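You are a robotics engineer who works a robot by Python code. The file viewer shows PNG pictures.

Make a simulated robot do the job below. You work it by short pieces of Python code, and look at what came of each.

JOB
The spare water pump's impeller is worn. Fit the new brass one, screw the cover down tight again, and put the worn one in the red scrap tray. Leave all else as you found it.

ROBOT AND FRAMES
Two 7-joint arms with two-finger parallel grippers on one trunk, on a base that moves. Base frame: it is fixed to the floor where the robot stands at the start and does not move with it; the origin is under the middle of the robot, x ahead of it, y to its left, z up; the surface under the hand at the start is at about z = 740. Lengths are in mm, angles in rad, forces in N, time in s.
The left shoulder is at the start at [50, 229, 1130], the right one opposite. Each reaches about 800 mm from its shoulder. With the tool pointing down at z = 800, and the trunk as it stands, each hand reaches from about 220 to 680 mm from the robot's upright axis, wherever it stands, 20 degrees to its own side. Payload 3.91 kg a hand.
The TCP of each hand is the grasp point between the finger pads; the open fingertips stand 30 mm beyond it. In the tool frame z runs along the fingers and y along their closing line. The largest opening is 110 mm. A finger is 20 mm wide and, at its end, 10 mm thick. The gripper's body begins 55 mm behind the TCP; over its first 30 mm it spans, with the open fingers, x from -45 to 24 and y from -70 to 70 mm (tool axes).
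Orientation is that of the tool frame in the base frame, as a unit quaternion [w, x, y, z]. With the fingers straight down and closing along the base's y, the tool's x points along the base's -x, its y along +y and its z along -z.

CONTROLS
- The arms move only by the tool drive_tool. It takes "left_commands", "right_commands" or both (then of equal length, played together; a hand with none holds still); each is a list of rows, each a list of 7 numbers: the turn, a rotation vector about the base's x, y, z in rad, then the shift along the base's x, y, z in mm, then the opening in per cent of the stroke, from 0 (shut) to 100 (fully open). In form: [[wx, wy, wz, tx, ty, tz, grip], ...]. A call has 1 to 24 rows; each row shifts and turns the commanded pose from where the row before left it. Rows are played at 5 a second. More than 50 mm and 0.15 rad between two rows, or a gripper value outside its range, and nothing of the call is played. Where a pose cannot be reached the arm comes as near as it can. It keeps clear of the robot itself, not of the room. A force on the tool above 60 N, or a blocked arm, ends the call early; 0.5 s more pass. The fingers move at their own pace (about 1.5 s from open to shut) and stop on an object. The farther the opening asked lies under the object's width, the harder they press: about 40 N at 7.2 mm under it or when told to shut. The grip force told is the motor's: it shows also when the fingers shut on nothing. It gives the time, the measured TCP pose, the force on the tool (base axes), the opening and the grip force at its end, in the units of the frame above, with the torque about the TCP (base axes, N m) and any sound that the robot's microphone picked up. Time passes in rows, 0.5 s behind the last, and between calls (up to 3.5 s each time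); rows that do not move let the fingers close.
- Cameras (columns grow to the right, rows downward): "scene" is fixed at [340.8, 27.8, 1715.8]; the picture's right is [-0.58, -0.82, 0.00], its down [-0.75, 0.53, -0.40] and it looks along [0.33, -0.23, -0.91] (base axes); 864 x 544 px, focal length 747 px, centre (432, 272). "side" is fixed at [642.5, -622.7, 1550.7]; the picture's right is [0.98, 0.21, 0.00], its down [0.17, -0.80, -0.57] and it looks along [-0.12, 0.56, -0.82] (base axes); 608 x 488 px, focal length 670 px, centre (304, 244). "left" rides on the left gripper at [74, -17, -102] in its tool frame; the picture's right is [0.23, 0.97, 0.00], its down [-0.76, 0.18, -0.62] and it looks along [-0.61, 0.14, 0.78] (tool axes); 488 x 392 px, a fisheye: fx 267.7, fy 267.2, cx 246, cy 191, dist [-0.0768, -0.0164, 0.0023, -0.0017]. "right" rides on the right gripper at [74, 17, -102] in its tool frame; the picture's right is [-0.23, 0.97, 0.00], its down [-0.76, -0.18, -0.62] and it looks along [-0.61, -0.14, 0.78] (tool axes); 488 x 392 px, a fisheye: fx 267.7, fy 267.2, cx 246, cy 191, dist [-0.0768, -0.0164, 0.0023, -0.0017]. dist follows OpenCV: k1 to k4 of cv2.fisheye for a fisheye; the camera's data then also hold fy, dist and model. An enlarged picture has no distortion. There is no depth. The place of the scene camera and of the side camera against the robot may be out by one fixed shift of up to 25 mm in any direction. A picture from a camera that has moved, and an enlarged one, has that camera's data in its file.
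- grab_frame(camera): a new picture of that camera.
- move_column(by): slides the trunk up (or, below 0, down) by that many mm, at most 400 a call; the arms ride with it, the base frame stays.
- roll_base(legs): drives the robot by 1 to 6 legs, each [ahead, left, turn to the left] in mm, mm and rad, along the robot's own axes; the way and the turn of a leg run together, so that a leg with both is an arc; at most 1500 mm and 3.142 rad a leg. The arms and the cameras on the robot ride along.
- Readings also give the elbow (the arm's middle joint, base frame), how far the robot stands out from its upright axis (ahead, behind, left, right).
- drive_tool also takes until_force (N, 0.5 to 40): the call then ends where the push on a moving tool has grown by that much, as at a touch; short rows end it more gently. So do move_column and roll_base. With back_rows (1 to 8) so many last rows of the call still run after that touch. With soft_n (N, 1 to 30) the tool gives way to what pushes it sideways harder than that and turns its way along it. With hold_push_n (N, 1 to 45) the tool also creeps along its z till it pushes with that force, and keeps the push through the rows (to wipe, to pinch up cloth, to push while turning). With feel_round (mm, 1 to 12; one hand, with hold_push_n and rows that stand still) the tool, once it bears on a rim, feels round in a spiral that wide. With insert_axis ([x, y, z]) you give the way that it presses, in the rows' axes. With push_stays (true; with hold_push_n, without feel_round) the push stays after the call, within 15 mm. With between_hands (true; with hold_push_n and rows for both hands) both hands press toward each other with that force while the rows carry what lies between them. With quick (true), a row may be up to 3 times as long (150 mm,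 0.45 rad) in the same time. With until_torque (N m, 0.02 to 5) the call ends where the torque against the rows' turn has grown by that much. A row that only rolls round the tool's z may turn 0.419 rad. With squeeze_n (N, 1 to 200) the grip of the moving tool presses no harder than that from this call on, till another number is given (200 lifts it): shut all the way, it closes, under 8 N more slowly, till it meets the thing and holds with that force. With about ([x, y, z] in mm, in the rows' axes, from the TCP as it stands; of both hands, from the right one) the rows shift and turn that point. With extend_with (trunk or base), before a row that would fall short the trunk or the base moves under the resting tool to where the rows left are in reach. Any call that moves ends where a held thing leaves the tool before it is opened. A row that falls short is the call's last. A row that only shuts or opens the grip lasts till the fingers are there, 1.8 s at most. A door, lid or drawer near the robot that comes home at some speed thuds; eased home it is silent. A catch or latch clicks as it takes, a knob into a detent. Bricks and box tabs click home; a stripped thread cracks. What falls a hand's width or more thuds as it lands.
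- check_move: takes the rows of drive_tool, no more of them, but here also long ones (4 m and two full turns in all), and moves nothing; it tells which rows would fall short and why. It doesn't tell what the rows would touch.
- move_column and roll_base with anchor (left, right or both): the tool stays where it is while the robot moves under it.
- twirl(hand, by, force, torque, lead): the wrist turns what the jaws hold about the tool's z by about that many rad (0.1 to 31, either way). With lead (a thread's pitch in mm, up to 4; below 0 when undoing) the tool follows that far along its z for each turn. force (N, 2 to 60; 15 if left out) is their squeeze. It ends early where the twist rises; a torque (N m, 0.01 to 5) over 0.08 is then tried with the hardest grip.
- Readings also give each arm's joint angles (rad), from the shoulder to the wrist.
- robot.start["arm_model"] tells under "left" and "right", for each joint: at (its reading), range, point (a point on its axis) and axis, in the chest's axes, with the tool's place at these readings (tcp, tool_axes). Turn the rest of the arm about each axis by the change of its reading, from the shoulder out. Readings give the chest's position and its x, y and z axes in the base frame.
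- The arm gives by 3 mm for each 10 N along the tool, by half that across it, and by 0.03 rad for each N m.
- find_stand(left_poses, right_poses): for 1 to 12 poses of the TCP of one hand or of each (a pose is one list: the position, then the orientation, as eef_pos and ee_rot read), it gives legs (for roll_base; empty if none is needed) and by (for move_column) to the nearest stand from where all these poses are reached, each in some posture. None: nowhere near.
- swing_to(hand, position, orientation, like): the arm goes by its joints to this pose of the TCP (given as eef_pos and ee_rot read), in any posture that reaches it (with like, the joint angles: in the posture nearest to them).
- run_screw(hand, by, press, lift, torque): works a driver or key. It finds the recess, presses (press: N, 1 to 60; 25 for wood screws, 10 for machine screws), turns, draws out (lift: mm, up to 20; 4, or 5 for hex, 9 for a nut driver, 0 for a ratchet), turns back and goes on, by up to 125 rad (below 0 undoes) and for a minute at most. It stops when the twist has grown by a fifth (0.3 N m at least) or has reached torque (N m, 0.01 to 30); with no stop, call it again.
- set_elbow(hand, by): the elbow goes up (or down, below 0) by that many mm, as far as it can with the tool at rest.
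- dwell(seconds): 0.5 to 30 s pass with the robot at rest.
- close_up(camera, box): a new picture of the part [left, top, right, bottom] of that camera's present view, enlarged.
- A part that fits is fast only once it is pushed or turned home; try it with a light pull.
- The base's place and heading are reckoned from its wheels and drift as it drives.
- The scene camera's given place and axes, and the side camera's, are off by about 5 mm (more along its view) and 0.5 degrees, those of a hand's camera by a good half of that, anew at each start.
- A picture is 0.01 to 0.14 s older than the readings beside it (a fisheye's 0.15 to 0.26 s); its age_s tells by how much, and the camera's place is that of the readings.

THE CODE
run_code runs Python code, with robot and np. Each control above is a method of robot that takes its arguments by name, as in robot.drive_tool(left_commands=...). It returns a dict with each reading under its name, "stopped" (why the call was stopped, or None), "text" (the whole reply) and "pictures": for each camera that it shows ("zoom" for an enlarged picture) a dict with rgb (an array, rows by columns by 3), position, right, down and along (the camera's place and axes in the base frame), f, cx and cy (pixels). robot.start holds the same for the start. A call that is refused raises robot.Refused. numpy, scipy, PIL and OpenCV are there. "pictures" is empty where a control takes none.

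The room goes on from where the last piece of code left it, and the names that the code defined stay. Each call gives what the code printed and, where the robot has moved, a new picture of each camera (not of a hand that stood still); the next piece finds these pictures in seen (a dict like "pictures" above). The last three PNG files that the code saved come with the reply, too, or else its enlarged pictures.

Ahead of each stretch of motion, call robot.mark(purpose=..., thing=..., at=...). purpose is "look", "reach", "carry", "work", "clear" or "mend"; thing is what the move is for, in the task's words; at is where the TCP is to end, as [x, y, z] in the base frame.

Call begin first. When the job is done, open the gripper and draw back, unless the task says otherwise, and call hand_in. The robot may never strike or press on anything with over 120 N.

Request:
begin()

```text
The code runs in /workdir/runs/start0.
clock: 0.0
left_eef_pos: [511.1, 138.6, 1136.8]
left_ee_rot: [0.0, 0.0, 1.0, 0.0]
left_contact_force: [-0.7, 0.1, -0.2]
left_ft_torque: [-0.01, -0.02, -0.02]
left_opening: 110.3
left_finger_force: 0.0
left_joint angles: [1.918, 0.461, -1.484, 1.306, -1.323, 1.881, -2.244]
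left_elbow: [316.4, 346.9, 1229.0]
right_eef_pos: [386.4, -326.4, 1128.0]
right_ee_rot: [0.0, 0.001, 1.0, 0.0]
right_contact_force: [-0.5, -0.2, -0.4]
right_ft_torque: [0.06, 0.01, 0.04]
right_opening: 110.1
right_finger_force: 0.1
right_joint angles: [-0.312, 2.197, 0.578, 1.861, -0.951, 1.569, -2.571]
right_elbow: [124.2, -473.3, 1306.9]
trunk travel left (down, up): [-350.0, 153.0]
robot x, y, heading: [3.4, -0.6, 0.003]
stands out: [559.0, 295.0, 414.0, 548.0]
chest position: [-0.1, 0.0, 1130.7]
chest axes: [[1.0, 0.0, 0.0], [0.0, 1.0, 0.0], [0.0, 0.0, 1.0]]
at 0 s; pictures: scene, right, left, side
```

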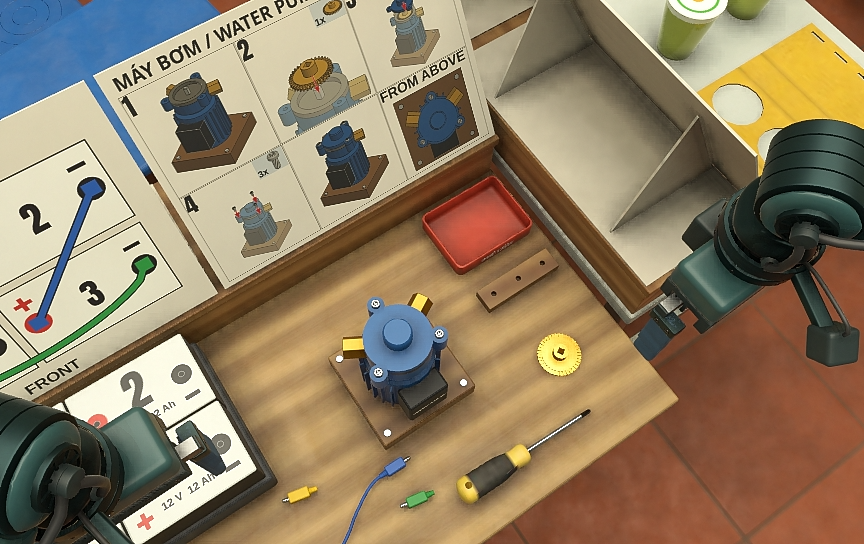

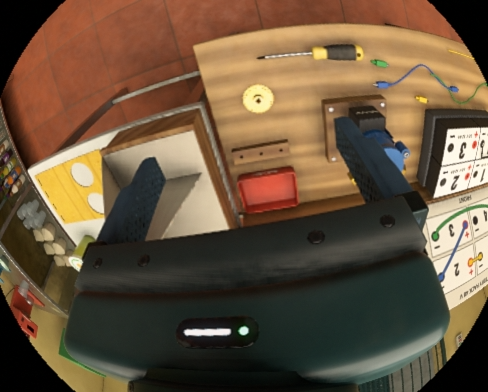

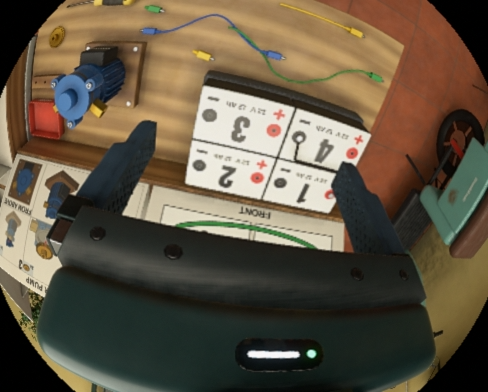

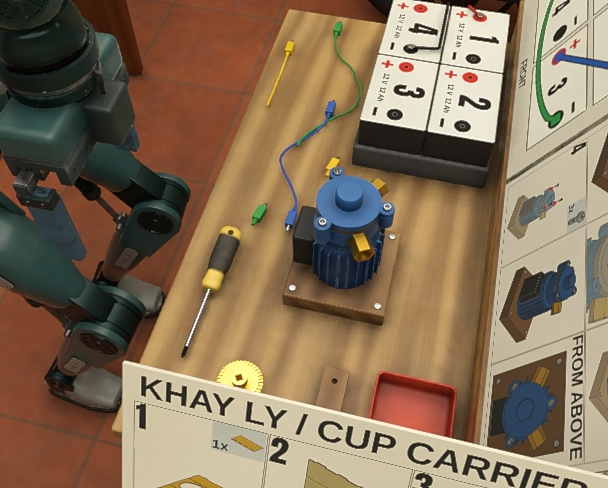

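```python
from PIL import Image
import cv2
print(robot.start.keys())
print(robot.start['arm_model'])
def save(p,name):
    Image.fromarray(p['rgb']).save(name)
def zoom(cam,box,name):
    r=robot.close_up(camera=cam,box=box)
    p=r['pictures']['zoom']
    save(p,name)
    return p
z1=zoom('scene',[90,0,330,180],'a.png')
z2=zoom('scene',[270,0,510,180],'b.png')
z3=zoom('scene',[170,110,410,290],'c.png')
print(z1['rgb'].shape,{k:v for k,v in z1.items() if k!='rgb'})
for c in robot.start['pictures']:
    print(c,{k:v for k,v in robot.start['pictures'][c].items() if k!='rgb'})
```

```text
dict_keys(['stopped', 'text', 'clock', 'left_eef_pos', 'left_ee_rot', 'left_contact_force', 'left_ft_torque', 'left_opening', 'left_finger_force', 'left_joint angles', 'left_elbow', 'right_eef_pos', 'right_ee_rot', 'right_contact_force', 'right_ft_torque', 'right_opening', 'right_finger_force', 'right_joint angles', 'right_elbow', 'trunk travel left (down, up)', 'robot x, y, heading', 'stands out', 'chest position', 'chest axes', 'pictures', 'arm_model'])
{'left': {'at': [1.91847, 0.46059, -1.48283, 1.30481, -1.32348, 1.88112, -2.24397], 'range': [[-1.15192, 2.96706], [-0.40143, 2.56563], [-2.56563, 2.56563], [0.03491, 2.51327], [-2.86234, 2.86234], [-2.00713, 2.00713], [-3.00197, 3.00197]], 'point': [[50.0, 164.6, 0.0], [50.0, 229.0, 0.0], [128.3, 270.3, 28.4], [318.8, 348.9, 99.3], [390.1, 290.8, 133.3], [511.3, 139.0, 195.6], [511.3, 139.0, 140.6]], 'axis': [[0.0, -1.0, 0.0], [-0.3407, 0.0, 0.9402], [-0.8422, -0.4445, -0.3052], [0.3761, -0.0787, -0.9232], [-0.5941, 0.7441, -0.3054], [0.7815, 0.6239, 0.0], [-0.0001, 0.0001, 1.0]], 'slides': [False, False, False, False, False, False, False], 'tcp': [511.3, 138.9, 5.6], 'tool_axes': [[-1.0, -0.0005, -0.0001], [-0.0005, 1.0, -0.0001], [0.0001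, -0.0001, -1.0]]}, 'right': {'at': [-0.31172, 2.19685, 0.57823, 1.86122, -0.95051, 1.56853, -2.57157], 'range': [[-1.15192, 2.96706], [-0.40143, 2.56563], [-2.56563, 2.56563], [0.03491, 2.51327], [-2.86234, 2.86234], [-2.00713, 2.00713], [-3.00197, 3.00197]], 'point': [[50.0, -164.6, 0.0], [50.0, -229.0, 0.0], [66.7, -304.4, 51.9], [124.4, -473.8, 176.2], [214.0, -435.8, 187.6], [385.8, -325.8, 187.2], [385.9, -325.8, 132.2]], 'axis': [[0.0, -1.0, 0.0], [-0.9518, 0.0, 0.3066], [0.1797, -0.8104, 0.5577], [-0.3121, 0.4907, 0.8135], [0.8424, 0.5389, -0.0019], [-0.5389, 0.8424, -0.0004], [0.0005, -0.0002, -1.0]], 'slides': [False, False, False, False, False, False, False], 'tcp': [385.9, -325.9, -2.8], 'tool_axes': [[-1.0, 0.0009, -0.0005], [0.0009, 1.0, -0.0002], [0.0005, -0.0002, -1.0]]}}
(544, 864, 3) {'position': array([ 340.8,   27.8, 1715.8]), 'right': array([-0.5757, -0.8177,  0.    ]), 'down': array([-0.7479,  0.5265, -0.4042]), 'along': array([ 0.3305, -0.2327, -0.9147]), 'f': 2258.5, 'cx': 1102.9, 'cy': 822.0, 'age_s': 0.085}
scene {'position': array([ 340.8,   27.8, 1715.8]), 'right': array([-0.5757, -0.8177,  0.    ]), 'down': array([-0.7479,  0.5265, -0.4042]), 'along': array([ 0.3305, -0.2327, -0.9147]), 'f': 747.3, 'cx': 432.0, 'cy': 272.0, 'age_s': 0.085}
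right {'position': array([ 312.4, -308.5, 1229.1]), 'right': array([ 0.2286,  0.9735, -0.0013]), 'down': array([ 0.7611, -0.1778,  0.6237]), 'along': array([ 0.6069, -0.1436, -0.7816]), 'f': 267.7, 'cx': 246.0, 'cy': 191.0, 'fy': 267.2, 'dist': array([-0.0768, -0.0164,  0.0023, -0.0017]), 'model': 'fisheye', 'age_s': 0.179}
left {'position': array([ 437.5,  122.6, 1238.2]), 'right': array([-2.275e-01,  9.737e-01,  7.000e-04]), 'down': array([0.7619, 0.1776, 0.6228]), 'along': array([ 0.6063,  0.1422, -0.7824]), 'f': 267.7, 'cx': 246.0, 'cy': 191.0, 'fy': 267.2, 'dist': array([-0.0768, -0.0164,  0.0023, -0.0017]), 'model': 'fisheye', 'age_s': 0.221}
side {'position': array([ 642.5, -622.7, 1550.7]), 'right': array([0.9772, 0.2122, 0.    ]), 'down': array([ 0.1743, -0.8024, -0.5707]), 'along': array([-0.1211,  0.5577, -0.8211]), 'f': 670.4, 'cx': 304.0, 'cy': 244.0, 'age_s': 0.108}
at 0 s; pictures: a.png, b.png, c.png
```

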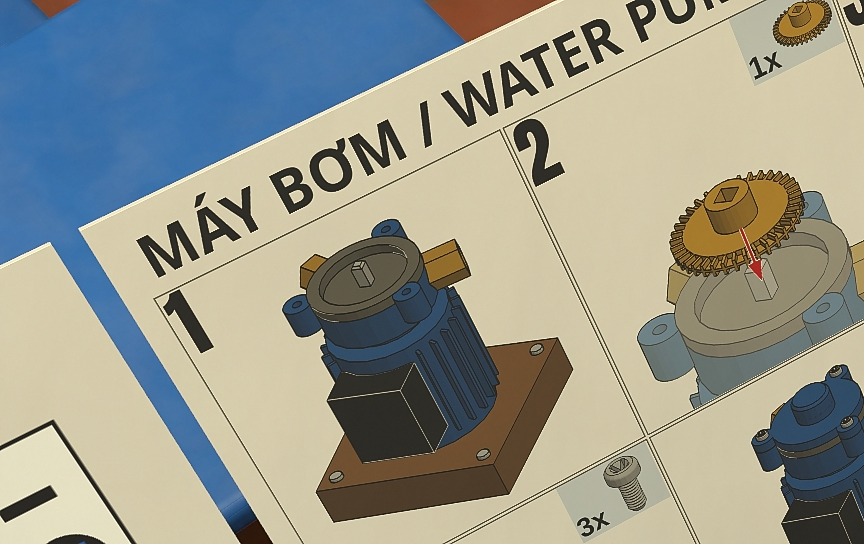

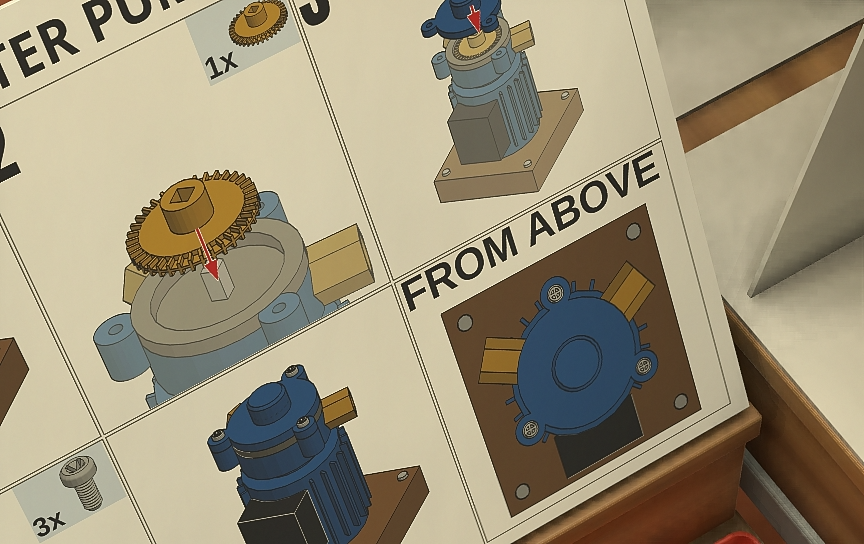

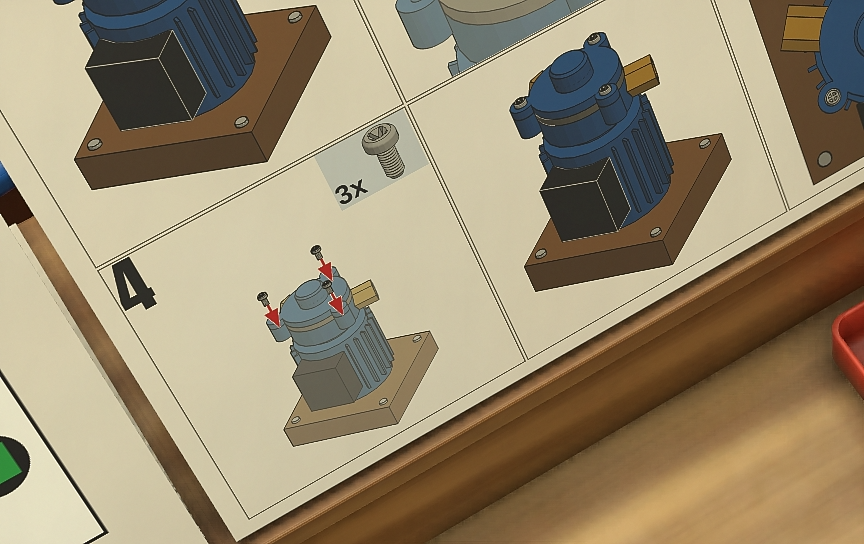

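```python
z1=zoom('scene',[320,280,490,440],'a.png')
z2=zoom('scene',[460,230,620,390],'b.png')
z3=zoom('scene',[440,390,610,520],'c.png')
print(z1['rgb'].shape,{k:v for k,v in z1.items() if k!='rgb'})
```

```text
(544, 864, 3) {'position': array([ 340.8,   27.8, 1715.8]), 'right': array([-0.5757, -0.8177,  0.    ]), 'down': array([-0.7479,  0.5265, -0.4042]), 'along': array([ 0.3305, -0.2327, -0.9147]), 'f': 2540.9, 'cx': 523.8, 'cy': -27.2, 'age_s': 0.085}
at 0 s; pictures: a.png, b.png, c.png
```

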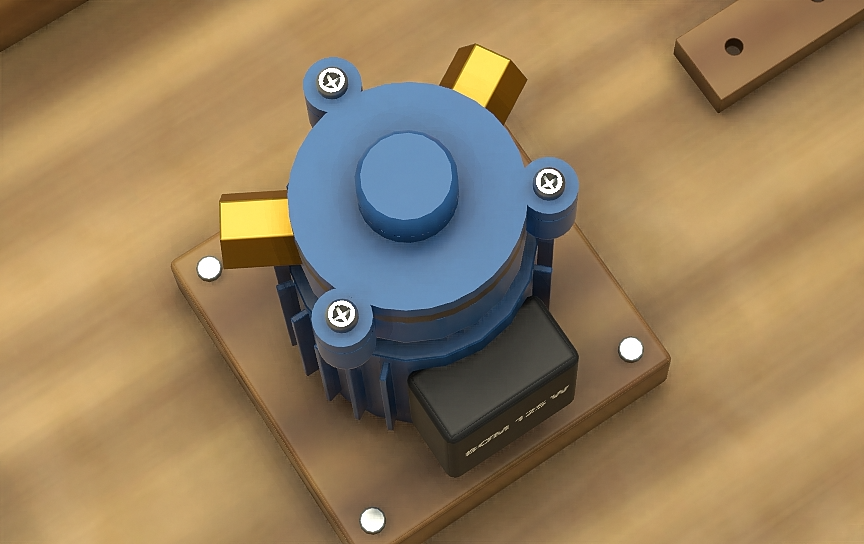

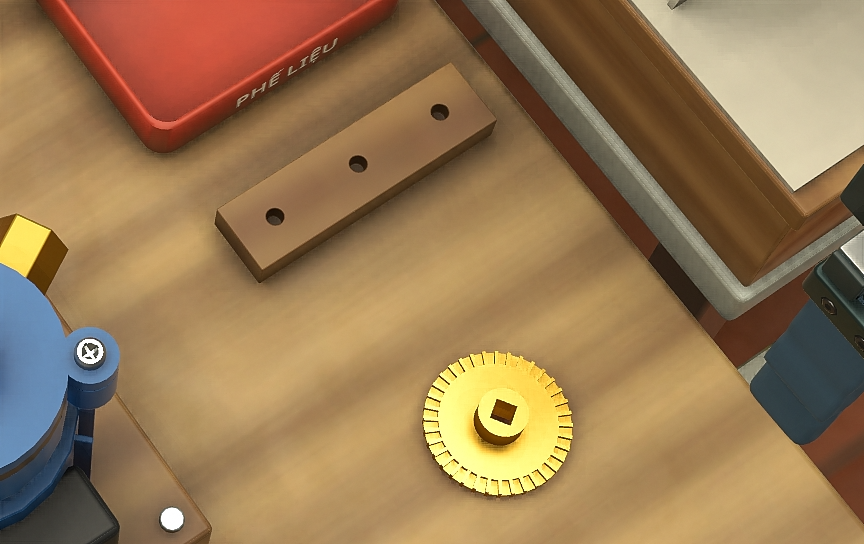

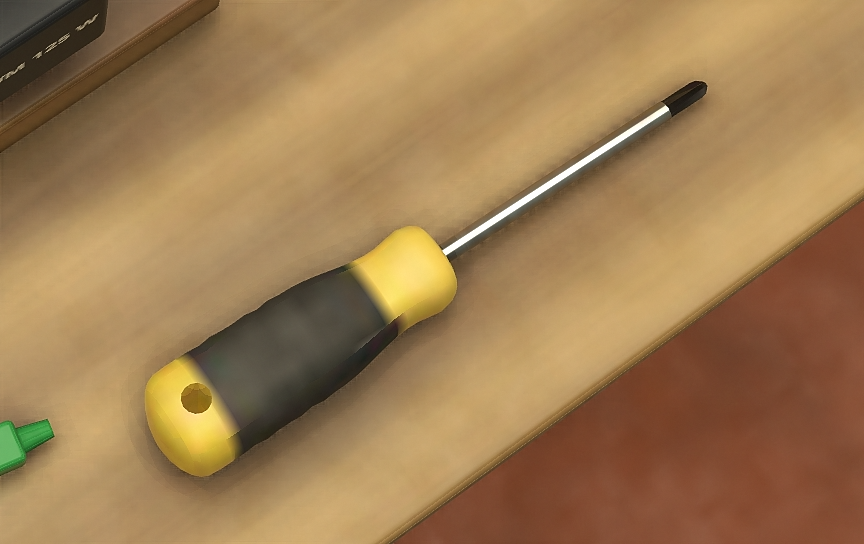

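```python
s1=zoom('side',[290,155,410,275],'a.png')
s2=zoom('side',[150,215,290,365],'b.png')
s3=zoom('side',[200,340,470,440],'c.png')
```

```text
at 0 s; pictures: a.png, b.png, c.png
```

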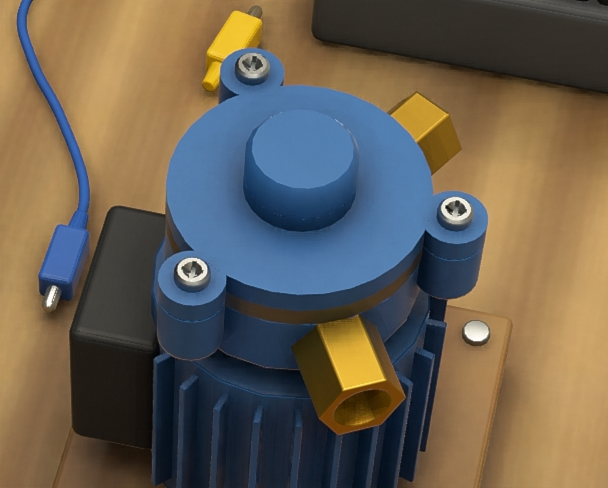

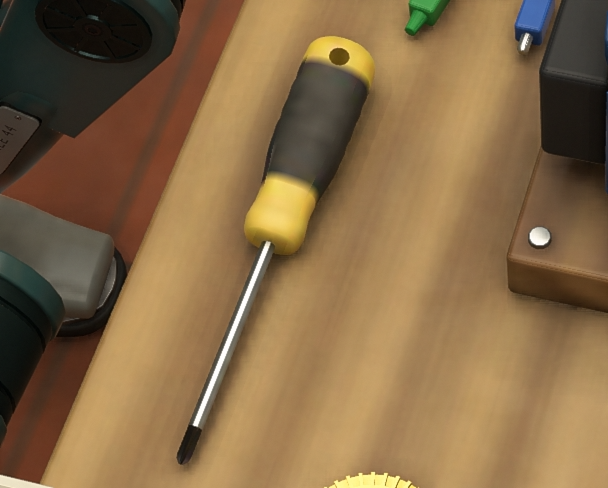

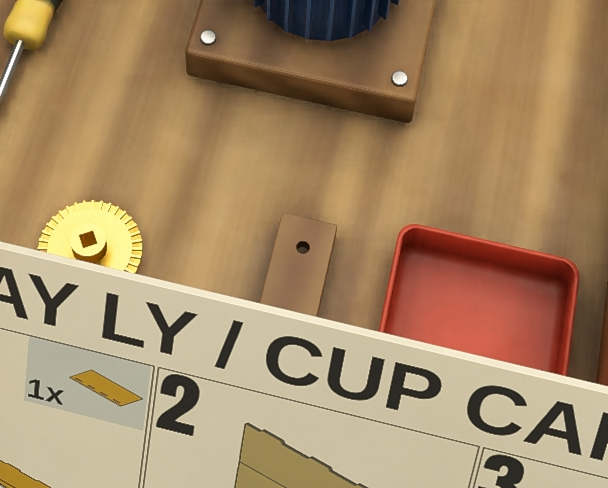

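```python
from scipy.spatial.transform import Rotation as Rot
np.set_printoptions(precision=2,suppress=True,linewidth=160)
def ray(p,u,v):
    if p.get('model')=='fisheye':
        K=np.array([[p['f'],0,p['cx']],[0,p['fy'],p['cy']],[0,0,1.]])
        q=cv2.fisheye.undistortPoints(np.array([[[u,v]]],float),K,np.array(p['dist'],float))[0,0]
        x,y=q
    else:
        x=(u-p['cx'])/p['f']; y=(v-p['cy'])/p.get('fy',p['f'])
    d=x*np.array(p['right'])+y*np.array(p['down'])+np.array(p['along'])
    return np.array(p['position'],float),d/np.linalg.norm(d)
def onz(p,u,v,z):
    o,d=ray(p,u,v); return o+d*(z-o[2])/d[2]
def tri(*obs):
    A=np.zeros((3,3));b=np.zeros(3);rs=[]
    for p,u,v in obs:
        o,d=ray(p,u,v);M=np.eye(3)-np.outer(d,d);A+=M;b+=M@o;rs.append((o,M))
    X=np.linalg.solve(A,b)
    return X,np.array([np.linalg.norm(M@(X-o)) for o,M in rs])
def proj(p,X):
    q=np.array(X,float)-np.array(p['position'])
    x,y,z=q@np.array(p['right']),q@np.array(p['down']),q@np.array(p['along'])
    if p.get('model')=='fisheye':
        r=np.hypot(x,y);th=np.arctan2(r,z);k=p['dist']
        td=th*(1+k[0]*th**2+k[1]*th**4+k[2]*th**6+k[3]*th**8)
        return np.array([p['cx']+p['f']*td*x/r,p['cy']+p['fy']*td*y/r])
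    return np.array([p['cx']+p['f']*x/z,p['cy']+p.get('fy',p['f'])*y/z])
print('screws')
print(tri((z1,332,80),(s1,455,210)))
print(tri((z1,548,181),(s1,191,271)))
print(tri((z1,342,313),(s1,253,66)))
print('knob',tri((z1,406,176),(s1,301,148)))
print('bolts',tri((z1,209,268),(s1,476,332)))
print(tri((z1,630,349),(s3,208,37)))
print('imp',tri((z2,504,411),(s3,88,239)))
print('hole',tri((z2,275,216),(s3,303,247)))
print('tip',tri((z3,706,86),(s2,183,462)))
print('shaft root',tri((z3,445,255),(s2,268,243)))
print('handle hole',tri((z3,196,398),(s2,339,56)))
rz1=zoom('right',[300,80,420,190],'a.png')
rz2=zoom('right',[220,70,320,220],'b.png')
lz1=zoom('left',[30,30,150,130],'c.png')
for p in (rz1,rz2,lz1):print({k:v for k,v in p.items() if k!='rgb'})
```

```text
screws
(array([ 637.28, -103.27,  900.79]), array([3.04, 3.04]))
(array([ 564.24, -143.  ,  901.19]), array([3.39, 3.39]))
(array([566.69, -60.33, 900.96]), array([2.6, 2.6]))
knob (array([ 588.94, -102.11,  916.27]), array([3.01, 3.01]))
bolts (array([650.98, -43.19, 758.82]), array([3.28, 3.28]))
(array([ 529.2 , -158.91,  760.19]), array([3.78, 3.78]))
imp (array([ 490.75, -296.33,  747.05]), array([4.33, 4.33]))
hole (array([ 611.14, -273.25,  742.98]), array([4.34, 4.34]))
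tip (array([ 406.9 , -279.64,  734.69]), array([3.43, 3.43]))
shaft root (array([ 412.5 , -177.24,  742.91]), array([3.03, 3.03]))
handle hole (array([420.47, -87.18, 761.01]), array([3.13, 3.13]))
{'position': array([ 312.4, -308.5, 1229.1]), 'right': array([ 0.23,  0.97, -0.  ]), 'down': array([ 0.76, -0.18,  0.62]), 'along': array([ 0.61, -0.14, -0.78]), 'f': 700.7, 'cx': -144.1, 'cy': 447.1, 'age_s': 0.179}
{'position': array([ 312.4, -308.5, 1229.1]), 'right': array([ 0.23,  0.97, -0.  ]), 'down': array([ 0.76, -0.18,  0.62]), 'along': array([ 0.61, -0.14, -0.78]), 'f': 776.7, 'cx': 163.0, 'cy': 400.4, 'age_s': 0.179}
{'position': array([ 437.5,  122.6, 1238.2]), 'right': array([-0.23,  0.97,  0.  ]), 'down': array([0.76, 0.18, 0.62]), 'along': array([ 0.61,  0.14, -0.78]), 'f': 257.2, 'cx': 551.4, 'cy': 551.4, 'age_s': 0.221}
at 0 s; pictures: a.png, b.png, c.png
```

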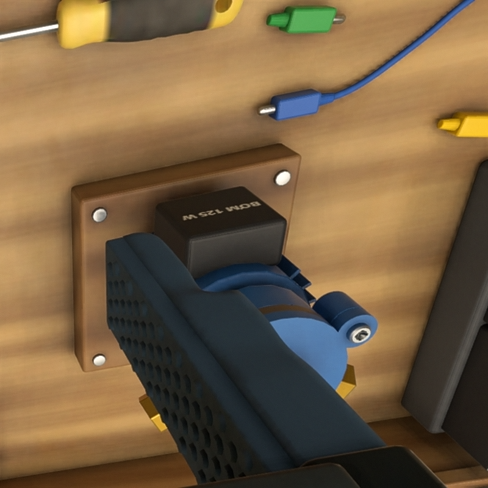

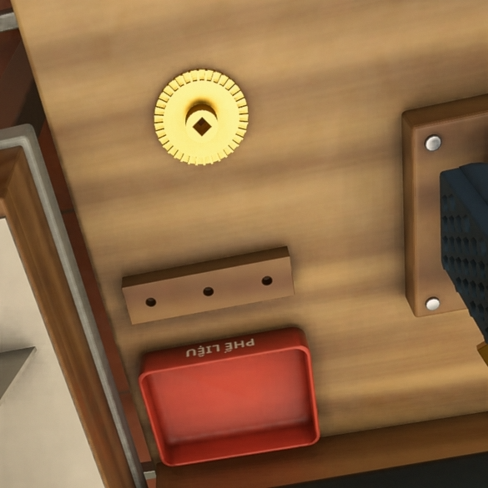

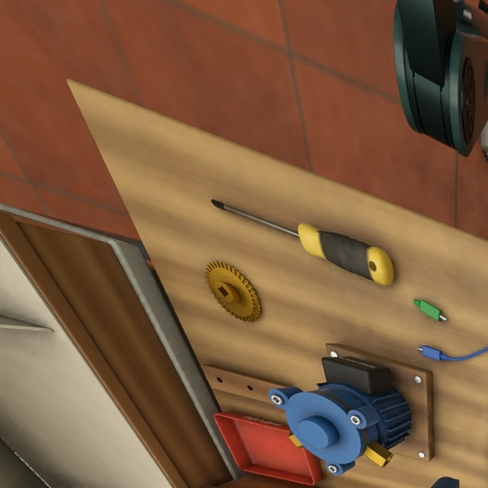

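```python
S0=robot.start['pictures']
e1=zoom('scene',[470,0,864,340],'a.png')
e2=zoom('right',[0,0,260,300],'b.png')
e3=zoom('side',[0,100,300,488],'c.png')
print(tri((S0['scene'],757,155),(S0['side'],123,362)))
```

```text
(array([ 477.45, -450.17, 1111.94]), array([3.86, 3.86]))
at 0 s; pictures: a.png, b.png, c.png
```

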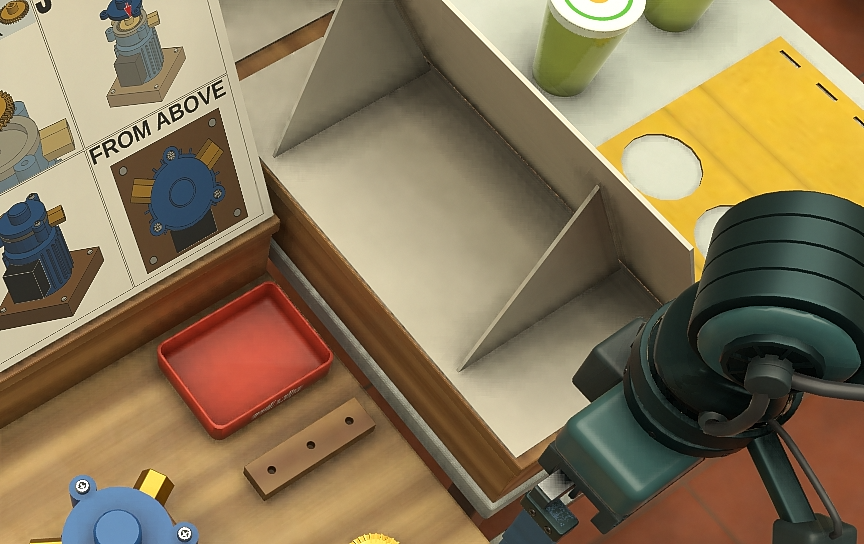

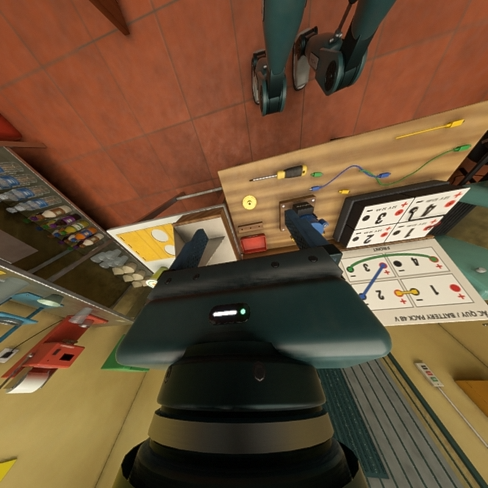

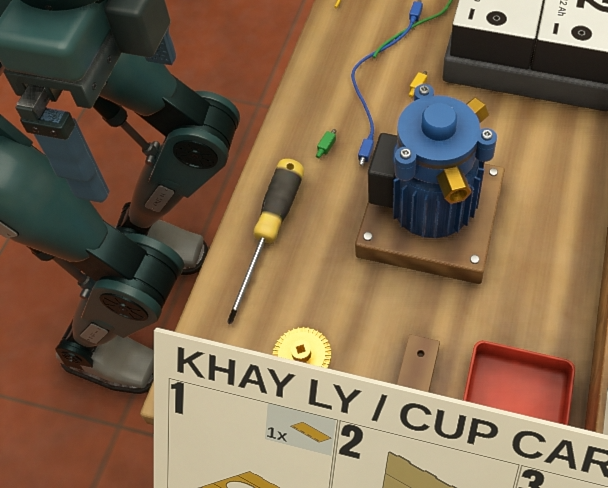

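```python
print('knee R',tri((e2,270,113),(e3,183,265)))
print('knee L',tri((e2,338,92),(e3,238,125)))
print('table corner',tri((S0['scene'],678,398),(S0['right'],194,46),(lz1,68,80)))
print('table edge',onz(S0['scene'],485,543,733))
for uv in [(424,214),(493,176),(531,222),(459,270)]: print('tray rim',onz(S0['scene'],*uv,760))
for uv in [(275,216),(358,163),(440,111)]: print('holes',onz(z2,*uv,743))
print('board back: ',tri((S0['scene'],94,76),(S0['scene'],94,76.1))[0] if 0 else '')
print('wall foot',onz(S0['scene'],497,160,733),onz(S0['scene'],200,340,733))
q=[0,0,1,0]
print(robot.find_stand(left_poses=[[640,-103,1100]+q,[564,-143,1100]+q,[566,-60,1060]+q],right_poses=[[690,-310,790]+q,[640,-103,905]+q,[415,-160,760]+q,[611,-350,760]+q]))
a=zoom('left',[200,0,488,200],'a.png')
b=zoom('scene',[440,430,560,520],'b.png')
c=zoom('right',[300,30,375,75],'c.png')
```

```text
knee R (array([ 241.75, -162.35,  564.8 ]), array([31.75, 31.75]))
knee L (array([225.35, 128.41, 490.37]), array([26.56, 26.56]))
table corner (array([ 346.9 , -403.54,  728.99]), array([17.7 , 12.5 ,  6.41]))
table edge [357.89 -64.59 733.  ]
tray rim [ 767.89 -258.74  760.  ]
tray rim [ 761.31 -378.86  760.  ]
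tray rim [ 668.43 -377.34  760.  ]
tray rim [ 666.89 -248.03  760.  ]
holes [ 615.23 -271.68  743.  ]
holes [ 614.36 -314.38  743.  ]
holes [ 613.34 -357.23  743.  ]
board back:  
wall foot [ 792.45 -412.59  733.  ] [796.49  99.14 733.  ]
{'stopped': None, 'text': 'legs: [[150.0, -75.0, 0.0]]\nby: 0.0', 'legs': [[150.0, -75.0, 0.0]], 'by': 0.0, 'pictures': {}}
at 0 s; pictures: scene, side, a.png, b.png, c.png
```

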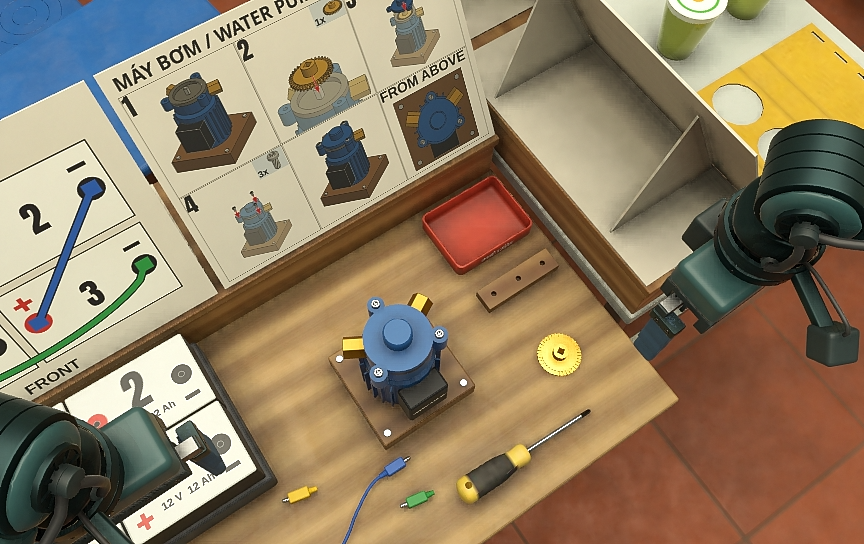

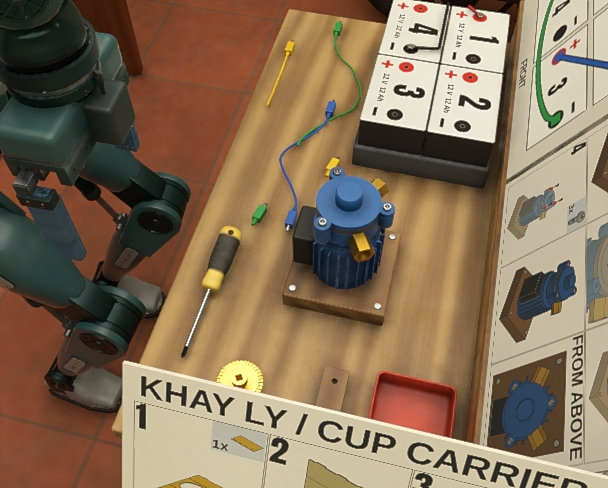

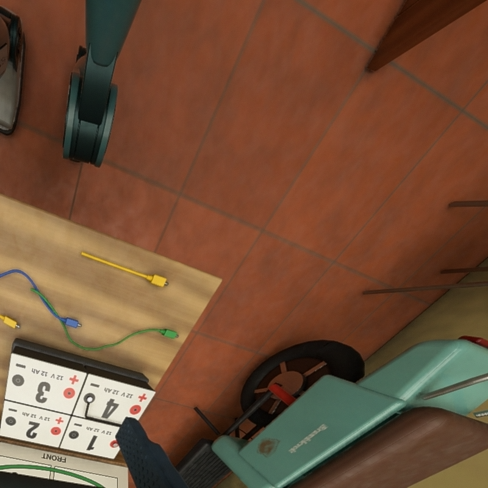

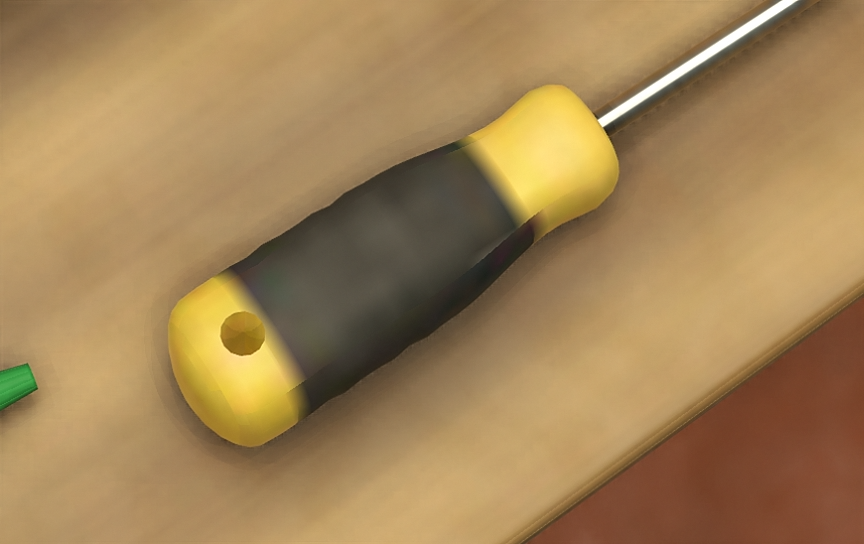

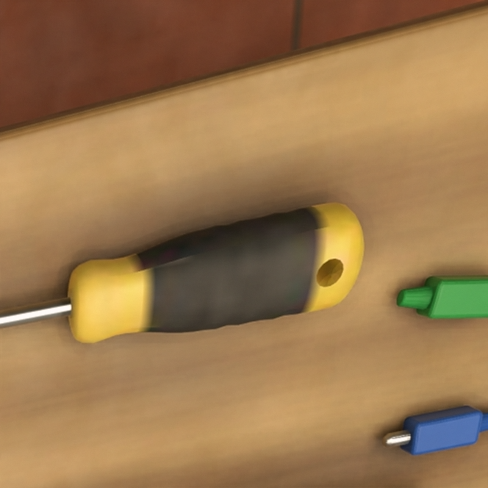

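```python
from scipy.optimize import least_squares
def campar(p):
    R=np.array([p['right'],p['down'],p['along']],float).T
    U,_,Vt=np.linalg.svd(R); return np.array(p['position'],float),U@Vt
COR={c:np.zeros(6) for c in ('scene','side','left','right')}
def fix(p,cam,cor=None):
    c=COR[cam] if cor is None else cor
    o,R=campar(p)
    o2=o+R@c[3:]; R2=R@Rot.from_rotvec(c[:3]).as_matrix()
    q=dict(p); q.update(position=o2,right=R2[:,0],down=R2[:,1],along=R2[:,2]); return q
def crop(cam,X,half_mm=12,pic=None,n=240):
    """enlarged picture round 3D point X, cut to n x n"""
    base=robot.grab_frame(camera=cam)['pictures'][cam] if pic is None else pic
    u,v=proj(fix(base,cam),X); H,W=base['rgb'].shape[:2]
    hw=W/12; hh=H/12
    u=min(max(u,hw),W-hw); v=min(max(v,hh),H-hh)
    z=robot.close_up(camera=cam,box=[int(u-hw),int(v-hh),int(u+hw),int(v+hh)])['pictures']['zoom']
    return z
def sub(z,cam,X,half_mm,n=280):
    zz=fix(z,cam); u,v=proj(zz,X)
    d=(np.array(X)-zz['position'])@zz['along']; h=half_mm*z['f']/d
    s=n/(2*h)
    M=np.array([[s,0,n/2-s*u],[0,s,n/2-s*v]])
    q=dict(z); q['rgb']=cv2.warpAffine(z['rgb'],M,(n,n),flags=cv2.INTER_CUBIC)
    q['f']=z['f']*s; q['cx']=z['cx']*s+M[0,2]; q['cy']=z['cy']*s+M[1,2]; q['cam']=cam
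    q.pop('fy',None)
    return q
def montage(ps,name,cols=4,labels=None,grid=True):
    n=ps[0]['rgb'].shape[0]; rows=(len(ps)+cols-1)//cols
    im=np.zeros((rows*n,cols*n,3),np.uint8)
    for i,p in enumerate(ps):
        t=p['rgb'].copy()
        if grid:
            for k in range(0,n,20):
                L=8 if k%100==0 else 4
                cv2.line(t,(k,0),(k,L),(0,255,0),1);cv2.line(t,(0,k),(L,k),(0,255,0),1)
        if labels: cv2.putText(t,str(labels[i]),(12,n-8),0,0.45,(255,255,255),1)
        im[(i//cols)*n:(i//cols+1)*n,(i%cols)*n:(i%cols+1)*n]=t
    Image.fromarray(im).save(name)
OBS=[]
def ob(name,cam,p,u,v,sig=1.0): OBS.append((name,cam,{k:x for k,x in p.items() if k!='rgb'},u,v,sig))
for n,c,p,u,v in [('sA','scene',z1,332,80),('sA','side',s1,455,210),('sB','scene',z1,548,181),('sB','side',s1,191,271),('sC','scene',z1,342,313),('sC','side',s1,253,66),
 ('sC','right',rz1,361,334),('sC','left',lz1,356,420),('sB','left',lz1,277,399),('sA','left',lz1,333,468),
 ('b1','scene',z1,209,268),('b1','side',s1,476,332),('b1','left',lz1,421,455),
 ('b2','scene',z1,630,349),('b2','side',s3,208,37),('b2','right',rz1,99,215),('b2','right',rz2,433,143),('b2','left',lz1,334,354),
 ('b3','scene',z1,372,520),('b3','right',rz1,283,178),('b3','left',lz1,418,379),
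 ('b4','side',s3,399,78),('b4','right',rz1,99,360),('b4','right',rz2,433,304),
 ('imp','scene',z2,504,411),('imp','side',s3,88,239),('imp','right',rz2,202,126),('imp','left',lz1,224,291),
 ('h1','scene',z2,275,216),('h1','side',s3,303,247),('h1','right',rz2,267,281),
 ('h2','scene',z2,358,163),('h2','right',rz2,208,291),('h2','left',lz1,250,387),
 ('h3','scene',z2,440,111),('h3','right',rz2,151,302),('h3','left',lz1,220,380),
 ('hh','scene',z3,196,398),('hh','side',s2,339,56),('hh','right',c,330,272),('hh','left',lz1,373,265),
 ('tip','scene',z3,706,86),('tip','side',s2,183,462),('tip','left',lz1,212,202)]:
    ob(n,c,p,u,v)
PT={}
def BA(obs,verbose=True,fixed_sig=(0.008,6),shift_sig=15,extra=None):
    global COR,PT
    names=sorted({o[0] for o in obs}); cams=['scene','side','left','right']
    X0=[]
    for n in names:
        X0.append(PT[n] if n in PT else tri(*[(fix(o[2],o[1]),o[3],o[4]) for o in obs if o[0]==n])[0])
    x0=np.concatenate([np.concatenate([COR[c] for c in cams]),np.zeros(3),np.ravel(X0)])
    Rs={c:campar(S0[c])[1] for c in ('scene','side')}
    def res(x,sep=False):
        cor={c:x[6*i:6*i+6] for i,c in enumerate(cams)}; sh=x[24:27]; P=dict(zip(names,x[27:].reshape(-1,3)))
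        r=[]
        for n,c,p,u,v,s in obs:
            r.append((proj(fix(p,c,cor[c]),P[n])-[u,v])/s)
        if sep: return r,cor,P
        r=list(np.ravel(r))
        for c in ('scene','side'):
            r+=list(cor[c][:3]/fixed_sig[0])+list((cor[c][3:]-Rs[c].T@sh)/fixed_sig[1])
        for c in ('left','right'):
            r+=list(cor[c][:3]/0.004)+list(cor[c][3:]/2.5)
        r+=list(sh/shift_sig)
        if extra: r+=list(extra(P))
        return np.array(r)
    s=least_squares(res,x0,x_scale=np.concatenate([np.tile([.001]*3+[1]*3,4),np.ones(len(x0)-24)]),loss='soft_l1',f_scale=2)
    r,cor,P=res(s.x,True); COR.update(cor); PT.update(P)
    C=np.linalg.inv(s.jac.T@s.jac); sd=np.sqrt(np.diag(C))[27:].reshape(-1,3)
    if verbose:
        for c in cams: print(c,cor[c][:3]*1000,cor[c][3:])
        print('shift',s.x[24:27],'rms',np.sqrt(np.mean(np.square(r))))
        for n,e in zip(names,sd): print(n,P[n],e)
        for o,e in zip(obs,r):
            if np.linalg.norm(e)>2: print('  res',o[0],o[1],e)
def level(P):
    return [(P['sA'][2]-P['sB'][2])/.2,(P['sA'][2]-P['sC'][2])/.2,(P['b1'][2]-P['b2'][2])/.2,(P['b1'][2]-P['b3'][2])/.2,(P['b1'][2]-P['b4'][2])/.2,(P['h1'][2]-P['h3'][2])/.2,(P['h1'][2]-P['h2'][2])/.2]
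BA(OBS,extra=level)
```

```text
scene [-0.17  5.23  1.13] [26.48 -4.46  8.55]
side [-1.99 -2.07 -6.54] [-10.41  19.38  -9.34]
left [ 0.75  1.04 -1.14] [ 0.42 -0.59  0.93]
right [ 1.53 -0.66  3.41] [ 0.1   0.88 -0.86]
shift [ -6.8  -22.95  -4.36] rms 0.39996512384245636
b1 [640.48 -71.9  758.33] [3.01 2.34 4.44]
b2 [ 519.62 -186.9   758.31] [2.46 2.34 4.44]
b3 [522.53 -68.92 758.33] [2.48 2.28 4.45]
b4 [ 637.27 -189.66  758.32] [3.01 2.44 4.45]
h1 [ 601.49 -300.61  741.5 ] [2.86 2.77 4.65]
h2 [ 600.37 -343.21  741.5 ] [2.91 2.98 4.65]
h3 [ 599.48 -385.78  741.5 ] [2.93 3.21 4.65]
hh [ 411.02 -115.11  757.73] [2.24 2.23 4.44]
imp [ 481.59 -323.59  743.56] [2.43 2.83 4.59]
sA [ 627.08 -131.15  899.01] [2.8  2.25 3.33]
sB [ 554.43 -170.65  899.  ] [2.49 2.26 3.33]
sC [556.72 -88.33 898.97] [2.49 2.16 3.33]
tip [ 397.51 -307.16  730.55] [2.32 2.77 4.7 ]
at 0 s; pictures: none, as the robot has not moved
```

```python
def T(*obs): return tri(*[(fix(p,c),u,v) for c,p,u,v in obs])
def Z(c,p,u,v,z): return onz(fix(p,c),u,v,z)
print('board corner',T(('scene',S0['scene'],757,155),('side',S0['side'],123,362)))
print('board edge',Z('scene',S0['scene'],580,0,1108))
g=zoom('right',[90,90,250,250],'a.png')
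k1=zoom('side',[60,160,220,400],'b.png')
k2=robot.close_up(camera='right',box=[0,0,400,120])['pictures']['zoom']; save(k2,'c.png')
AM=robot.start['arm_model']
def fk(side,q):
    m=AM[side]; R=np.eye(3); t=np.zeros(3); pts=[]; axs=[]
    for i in range(7):
        p=np.array(m['point'][i]); a=np.array(m['axis'][i]); a=a/np.linalg.norm(a)
        pts.append(R@p+t); axs.append(R@a)
        Ri=Rot.from_rotvec(a*(q[i]-m['at'][i])).as_matrix()
        t=R@(p-Ri@p)+t; R=R@Ri
    return R@np.array(m['tcp'])+t, R@np.array(m['tool_axes']).T, np.array(pts), np.array(axs)
print(fk('right',robot.start['right_joint angles'])[:3])
print(robot.check_move(right_commands=[[0,0,0,20,150,-350,60]])['text'])
```

```text
board corner (array([ 468.24, -476.24, 1107.62]), array([0.23, 0.23]))
board edge [ 712.22 -461.58 1108.  ]
(array([ 385.91, -326.09,   -2.9 ]), array([[-1.,  0.,  0.],
       [ 0.,  1., -0.],
       [-0., -0., -1.]]), array([[  50.  , -164.6 ,    0.  ],
       [  50.  , -229.  ,    0.  ],
       [  66.72, -304.39,   51.91],
       [ 124.46, -473.77,  176.21],
       [ 214.08, -435.8 ,  187.57],
       [ 385.9 , -325.84,  187.1 ],
       [ 385.98, -325.88,  132.1 ]]))
right hand would fall short: row 1 (row 1: joint 1, 2 at its end (1 is at the shoulder); short by 51.0 mm and 0.0 rad; another posture of the arm reaches the last pose; with extend_with the robot looks for a place from which the rows are in reach)
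at 0 s; pictures: scene, side, a.png, b.png, c.png
```

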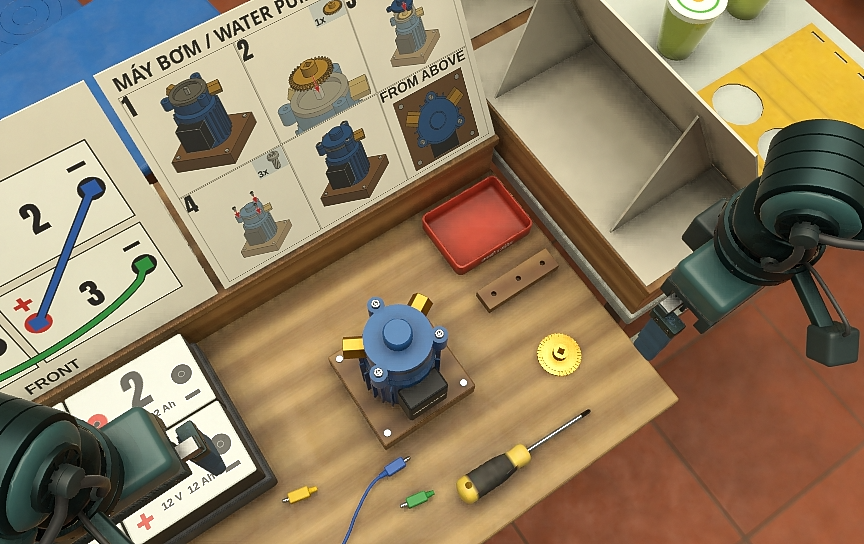

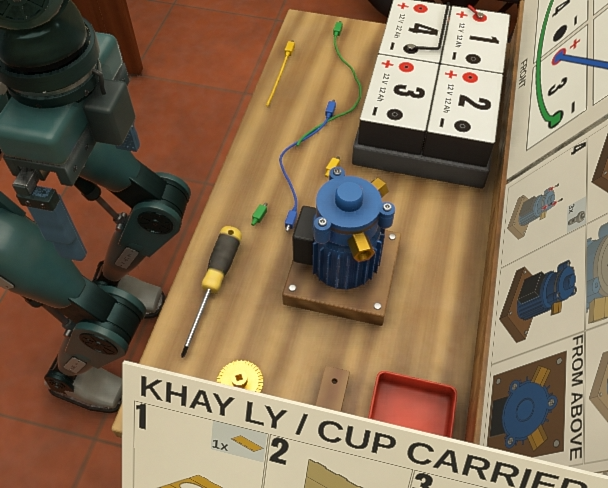

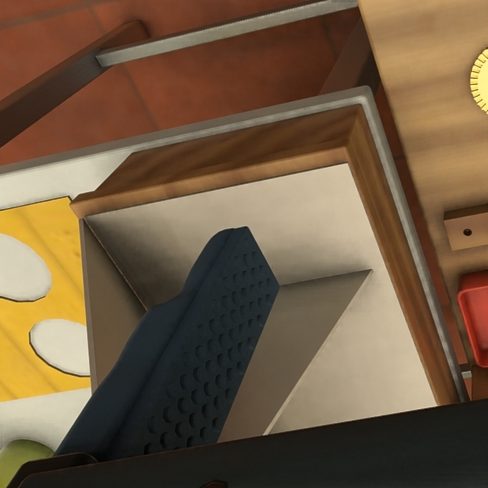

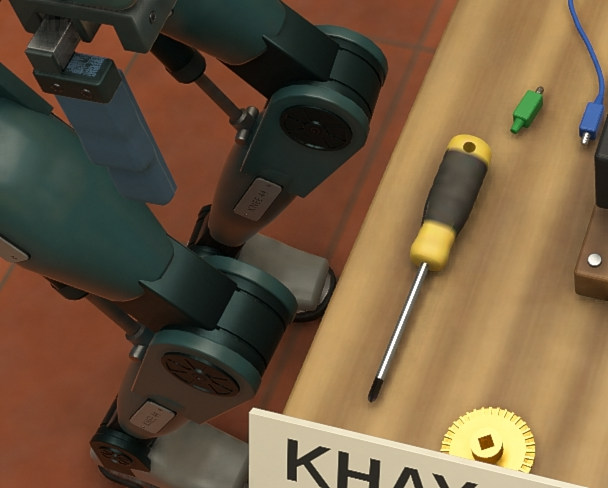

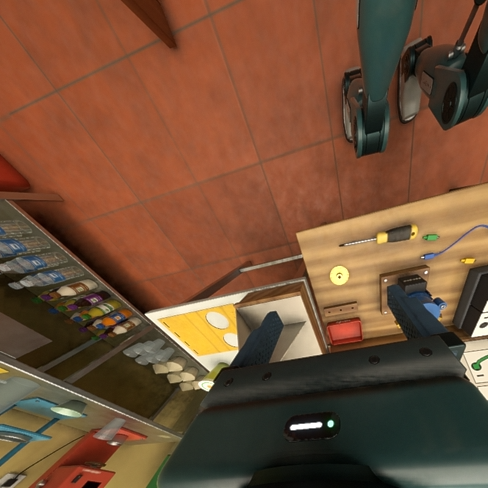

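```python
print(proj(fix(g,'right'),[468.24,-476.24,1107.62]))
print('box corner',T(('scene',S0['scene'],645,292),('right',g,349,162)))
print('gusset foot',T(('scene',S0['scene'],612,230),('right',g,372,270)))
print('knee axis L',T(('side',k1,317,122),('right',k2,450,97)))
for y in (-150,-130,-110): 
    o,d=ray(fix(k1,'side'),197,367); print('kneeR hub',o+d*(y-o[1])/d[1])
o,d=ray(fix(k2,'right'),370,156); print([o+d*(z-o[2])/d[2] for z in (400,500,600)])
def Rq(q): return Rot.from_quat([q[1],q[2],q[3],q[0]]).as_matrix()
def qR(R):
    x,y,z,w=Rot.from_matrix(R).as_quat(); return [float(w),float(x),float(y),float(z)]
RD=np.diag([-1.,1,-1])
def Rz(a): return Rot.from_rotvec([0,0,a]).as_matrix()
def Rx(a): return Rot.from_rotvec([a,0,0]).as_matrix()
def Ry(a): return Rot.from_rotvec([0,a,0]).as_matrix()
def iks(side,P,R,chest,n=25,seed=0,head=0):
    """many IK solutions"""
    rng=np.random.default_rng(seed); lim=np.array(AM[side]['range']); out=[]
    H=Rz(head); Pc=H.T@(np.array(P)-chest); Rc=H.T@R
    def f(q):
        p,r,_,_=fk(side,q); return np.r_[p-Pc,200*Rot.from_matrix(r@Rc.T).as_rotvec()]
    for i in range(n):
        q0=rng.uniform(lim[:,0],lim[:,1])
        s=least_squares(f,q0,bounds=(lim[:,0],lim[:,1]),max_nfev=60)
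        if s.cost<0.5:
            pts=fk(side,s.x)[2]@H.T+chest
            out.append((s.x,pts[3],np.min(np.minimum(s.x-lim[:,0],lim[:,1]-s.x))))
    return out
import time
t=time.time()
for P in ([600,-386,765],[690,-330,775],[481,-323,765],[405,-190,760]):
    o=iks('right',P,RD,np.array([120,-50,1130.]),n=25)
    print(P)
    for q,e,m in sorted(o,key=lambda a:-a[1][2]): print('  ',q,e,round(m,2))
print(time.time()-t)
```

```text
[ 98.06 529.61]
box corner (array([ 467.39, -428.2 ,  844.23]), array([3.81, 3.81]))
gusset foot (array([ 554.31, -446.06,  845.38]), array([1.3, 1.3]))
knee axis L (array([133.49, 126.86, 382.54]), array([6.04, 6.04]))
kneeR hub [ 107.25 -150.    343.91]
kneeR hub [  85.88 -130.    295.35]
kneeR hub [  64.51 -110.    246.79]
[array([ 200.75, -139.37,  400.  ]), array([ 214.22, -159.73,  500.  ]), array([ 227.69, -180.09,  600.  ])]
[600, -386, 765]
   [ 1.43  0.93 -1.93  1.48 -1.62  1.09 -2.56] [ 367.88 -515.77 1094.03] 0.44
   [ 1.38  0.94 -1.86  1.48 -1.65  1.12 -2.56] [ 364.54 -517.3  1086.67] 0.44
   [ 1.27  0.95 -1.7   1.49  1.42 -1.19  0.57] [ 356.77 -519.85 1069.87] 0.82
   [ 1.1   0.95 -1.44  1.49  1.32 -1.29  0.55] [ 345.64 -519.84 1042.5 ] 0.72
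   [ 1.05  0.95 -1.37  1.49 -1.86  1.32 -2.6 ] [ 342.64 -519.13 1034.9 ] 0.4
   [ 0.85  0.9  -1.07  1.49 -1.98  1.44 -2.64] [ 330.97 -511.65 1001.65] 0.36
   [ 0.62  0.77 -0.67  1.48  0.94 -1.62  0.39] [ 316.96 -486.39  951.4 ] 0.38
   [ 0.55  0.69 -0.52  1.49  0.83 -1.7   0.33] [ 312.14 -469.78  930.24] 0.31
   [ 0.52  0.66 -0.46  1.48  0.78 -1.73  0.3 ] [ 311.1  -461.64  922.06] 0.28
[690, -330, 775]
   [ 1.69 -0.2   2.56  1.05  0.83  0.86  2.64] [ 475.91 -228.77 1150.19] 0.0
   [ 1.69 -0.2   2.56  1.05  0.84  0.86  2.64] [ 475.86 -228.35 1149.9 ] 0.0
   [ 1.65  0.45 -2.45  1.05  2.15 -0.92  0.36] [ 455.35 -401.52 1138.53] 0.12
   [ 1.36  0.6  -1.76  1.05 -1.57  1.21 -2.68] [ 429.86 -438.2  1069.71] 0.33
   [ 1.06  0.57 -1.15  1.05  1.14 -1.47  0.41] [ 410.05 -431.48 1004.95] 0.54
   [ 1.04  0.56 -1.1   1.05 -2.03  1.48 -2.74] [ 408.55 -429.57  999.88] 0.26
   [ 1.01  0.55 -1.04  1.05 -2.08  1.51 -2.76] [ 406.72 -426.46  993.15] 0.25
   [ 0.89  0.46 -0.73  1.05  0.82 -1.62  0.3 ] [ 399.14 -405.24  962.46] 0.38
   [ 0.88  0.46 -0.73  1.05  0.81 -1.63  0.3 ] [ 398.9  -404.89  961.87] 0.38
   [ 0.8   0.34 -0.45  1.05  0.56 -1.72  0.19] [ 394.56 -375.41  938.21] 0.29
[481, -323, 765]
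   [ 1.67  0.98 -2.32  2.02  1.3  -0.95  1.1 ] [ 354.92 -528.6  1134.2 ] 0.24
   [ 1.35  1.08 -1.92  2.02  1.22 -1.14  1.03] [ 326.54 -543.97 1087.64] 0.5
   [ 0.83  1.09 -1.3   2.02 -2.04  1.36 -2.22] [ 291.6  -545.39 1026.26] 0.5
   [ 0.8   1.09 -1.26  2.02  1.09 -1.38  0.92] [ 289.54 -544.62 1022.  ] 0.5
   [ 0.67  1.06 -1.1   2.02 -2.09  1.44 -2.25] [ 280.31 -540.99 1004.69] 0.5
   [ 0.51  1.01 -0.9   2.02  1.   -1.52  0.83] [ 267.78 -533.12  980.43] 0.49
   [ 0.37  0.93 -0.71  2.02  0.93 -1.62  0.77] [ 254.15 -519.97  952.91] 0.39
   [ 0.08  0.45 -0.16  2.02 -2.64  1.98 -2.79] [ 212.55 -410.08  851.58] 0.03
   [ 0.08  0.43 -0.15  2.01  0.48 -1.99  0.33] [ 212.18 -406.23  849.75] 0.02
[405, -190, 760]
   [ 1.8   0.35 -2.56  2.21  1.11 -0.73  1.95] [ 460.99 -375.99 1179.3 ] 0.0
   [ 1.6   0.57 -2.32  2.21  1.09 -0.99  1.78] [ 439.52 -433.33 1122.9 ] 0.24
   [ 1.13  0.77 -1.8   2.21 -2.16  1.35 -1.59] [ 382.16 -480.22 1025.07] 0.3
   [ 0.93  0.78 -1.58  2.21 -2.21  1.48 -1.68] [ 356.92 -483.9   990.05] 0.3
   [ 0.45  0.69 -1.06  2.21  0.74 -1.75  1.21] [ 287.92 -463.8   909.88] 0.25
   [ 0.36  0.65 -0.96  2.21  0.68 -1.81  1.14] [ 271.29 -453.03  893.43] 0.2
   [ 0.32  0.63 -0.92  2.21  0.66 -1.83  1.11] [ 263.62 -448.84  887.31] 0.18
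   [ 0.13  0.46 -0.69  2.21  0.48 -1.96  0.9 ] [ 221.55 -406.54  851.46] 0.04
   [-0.23 -0.4  -0.13  2.21 -0.46 -1.97 -0.15] [ 124.25 -155.52  848.63] 0.0
   [-0.22 -0.34 -0.16  2.21 -0.4  -2.   -0.09] [ 125.24 -171.78  841.89] 0.01
   [ 0.06  0.39 -0.61  2.21  0.39 -2.01  0.8 ] [ 204.95 -385.45  840.25] 0.0
   [ 0.06  0.39 -0.61  2.21 -2.75  2.01 -2.34] [ 204.62 -385.23  840.13] 0.0
29.56175184249878
at 0 s; pictures: none, as the robot has not moved
```

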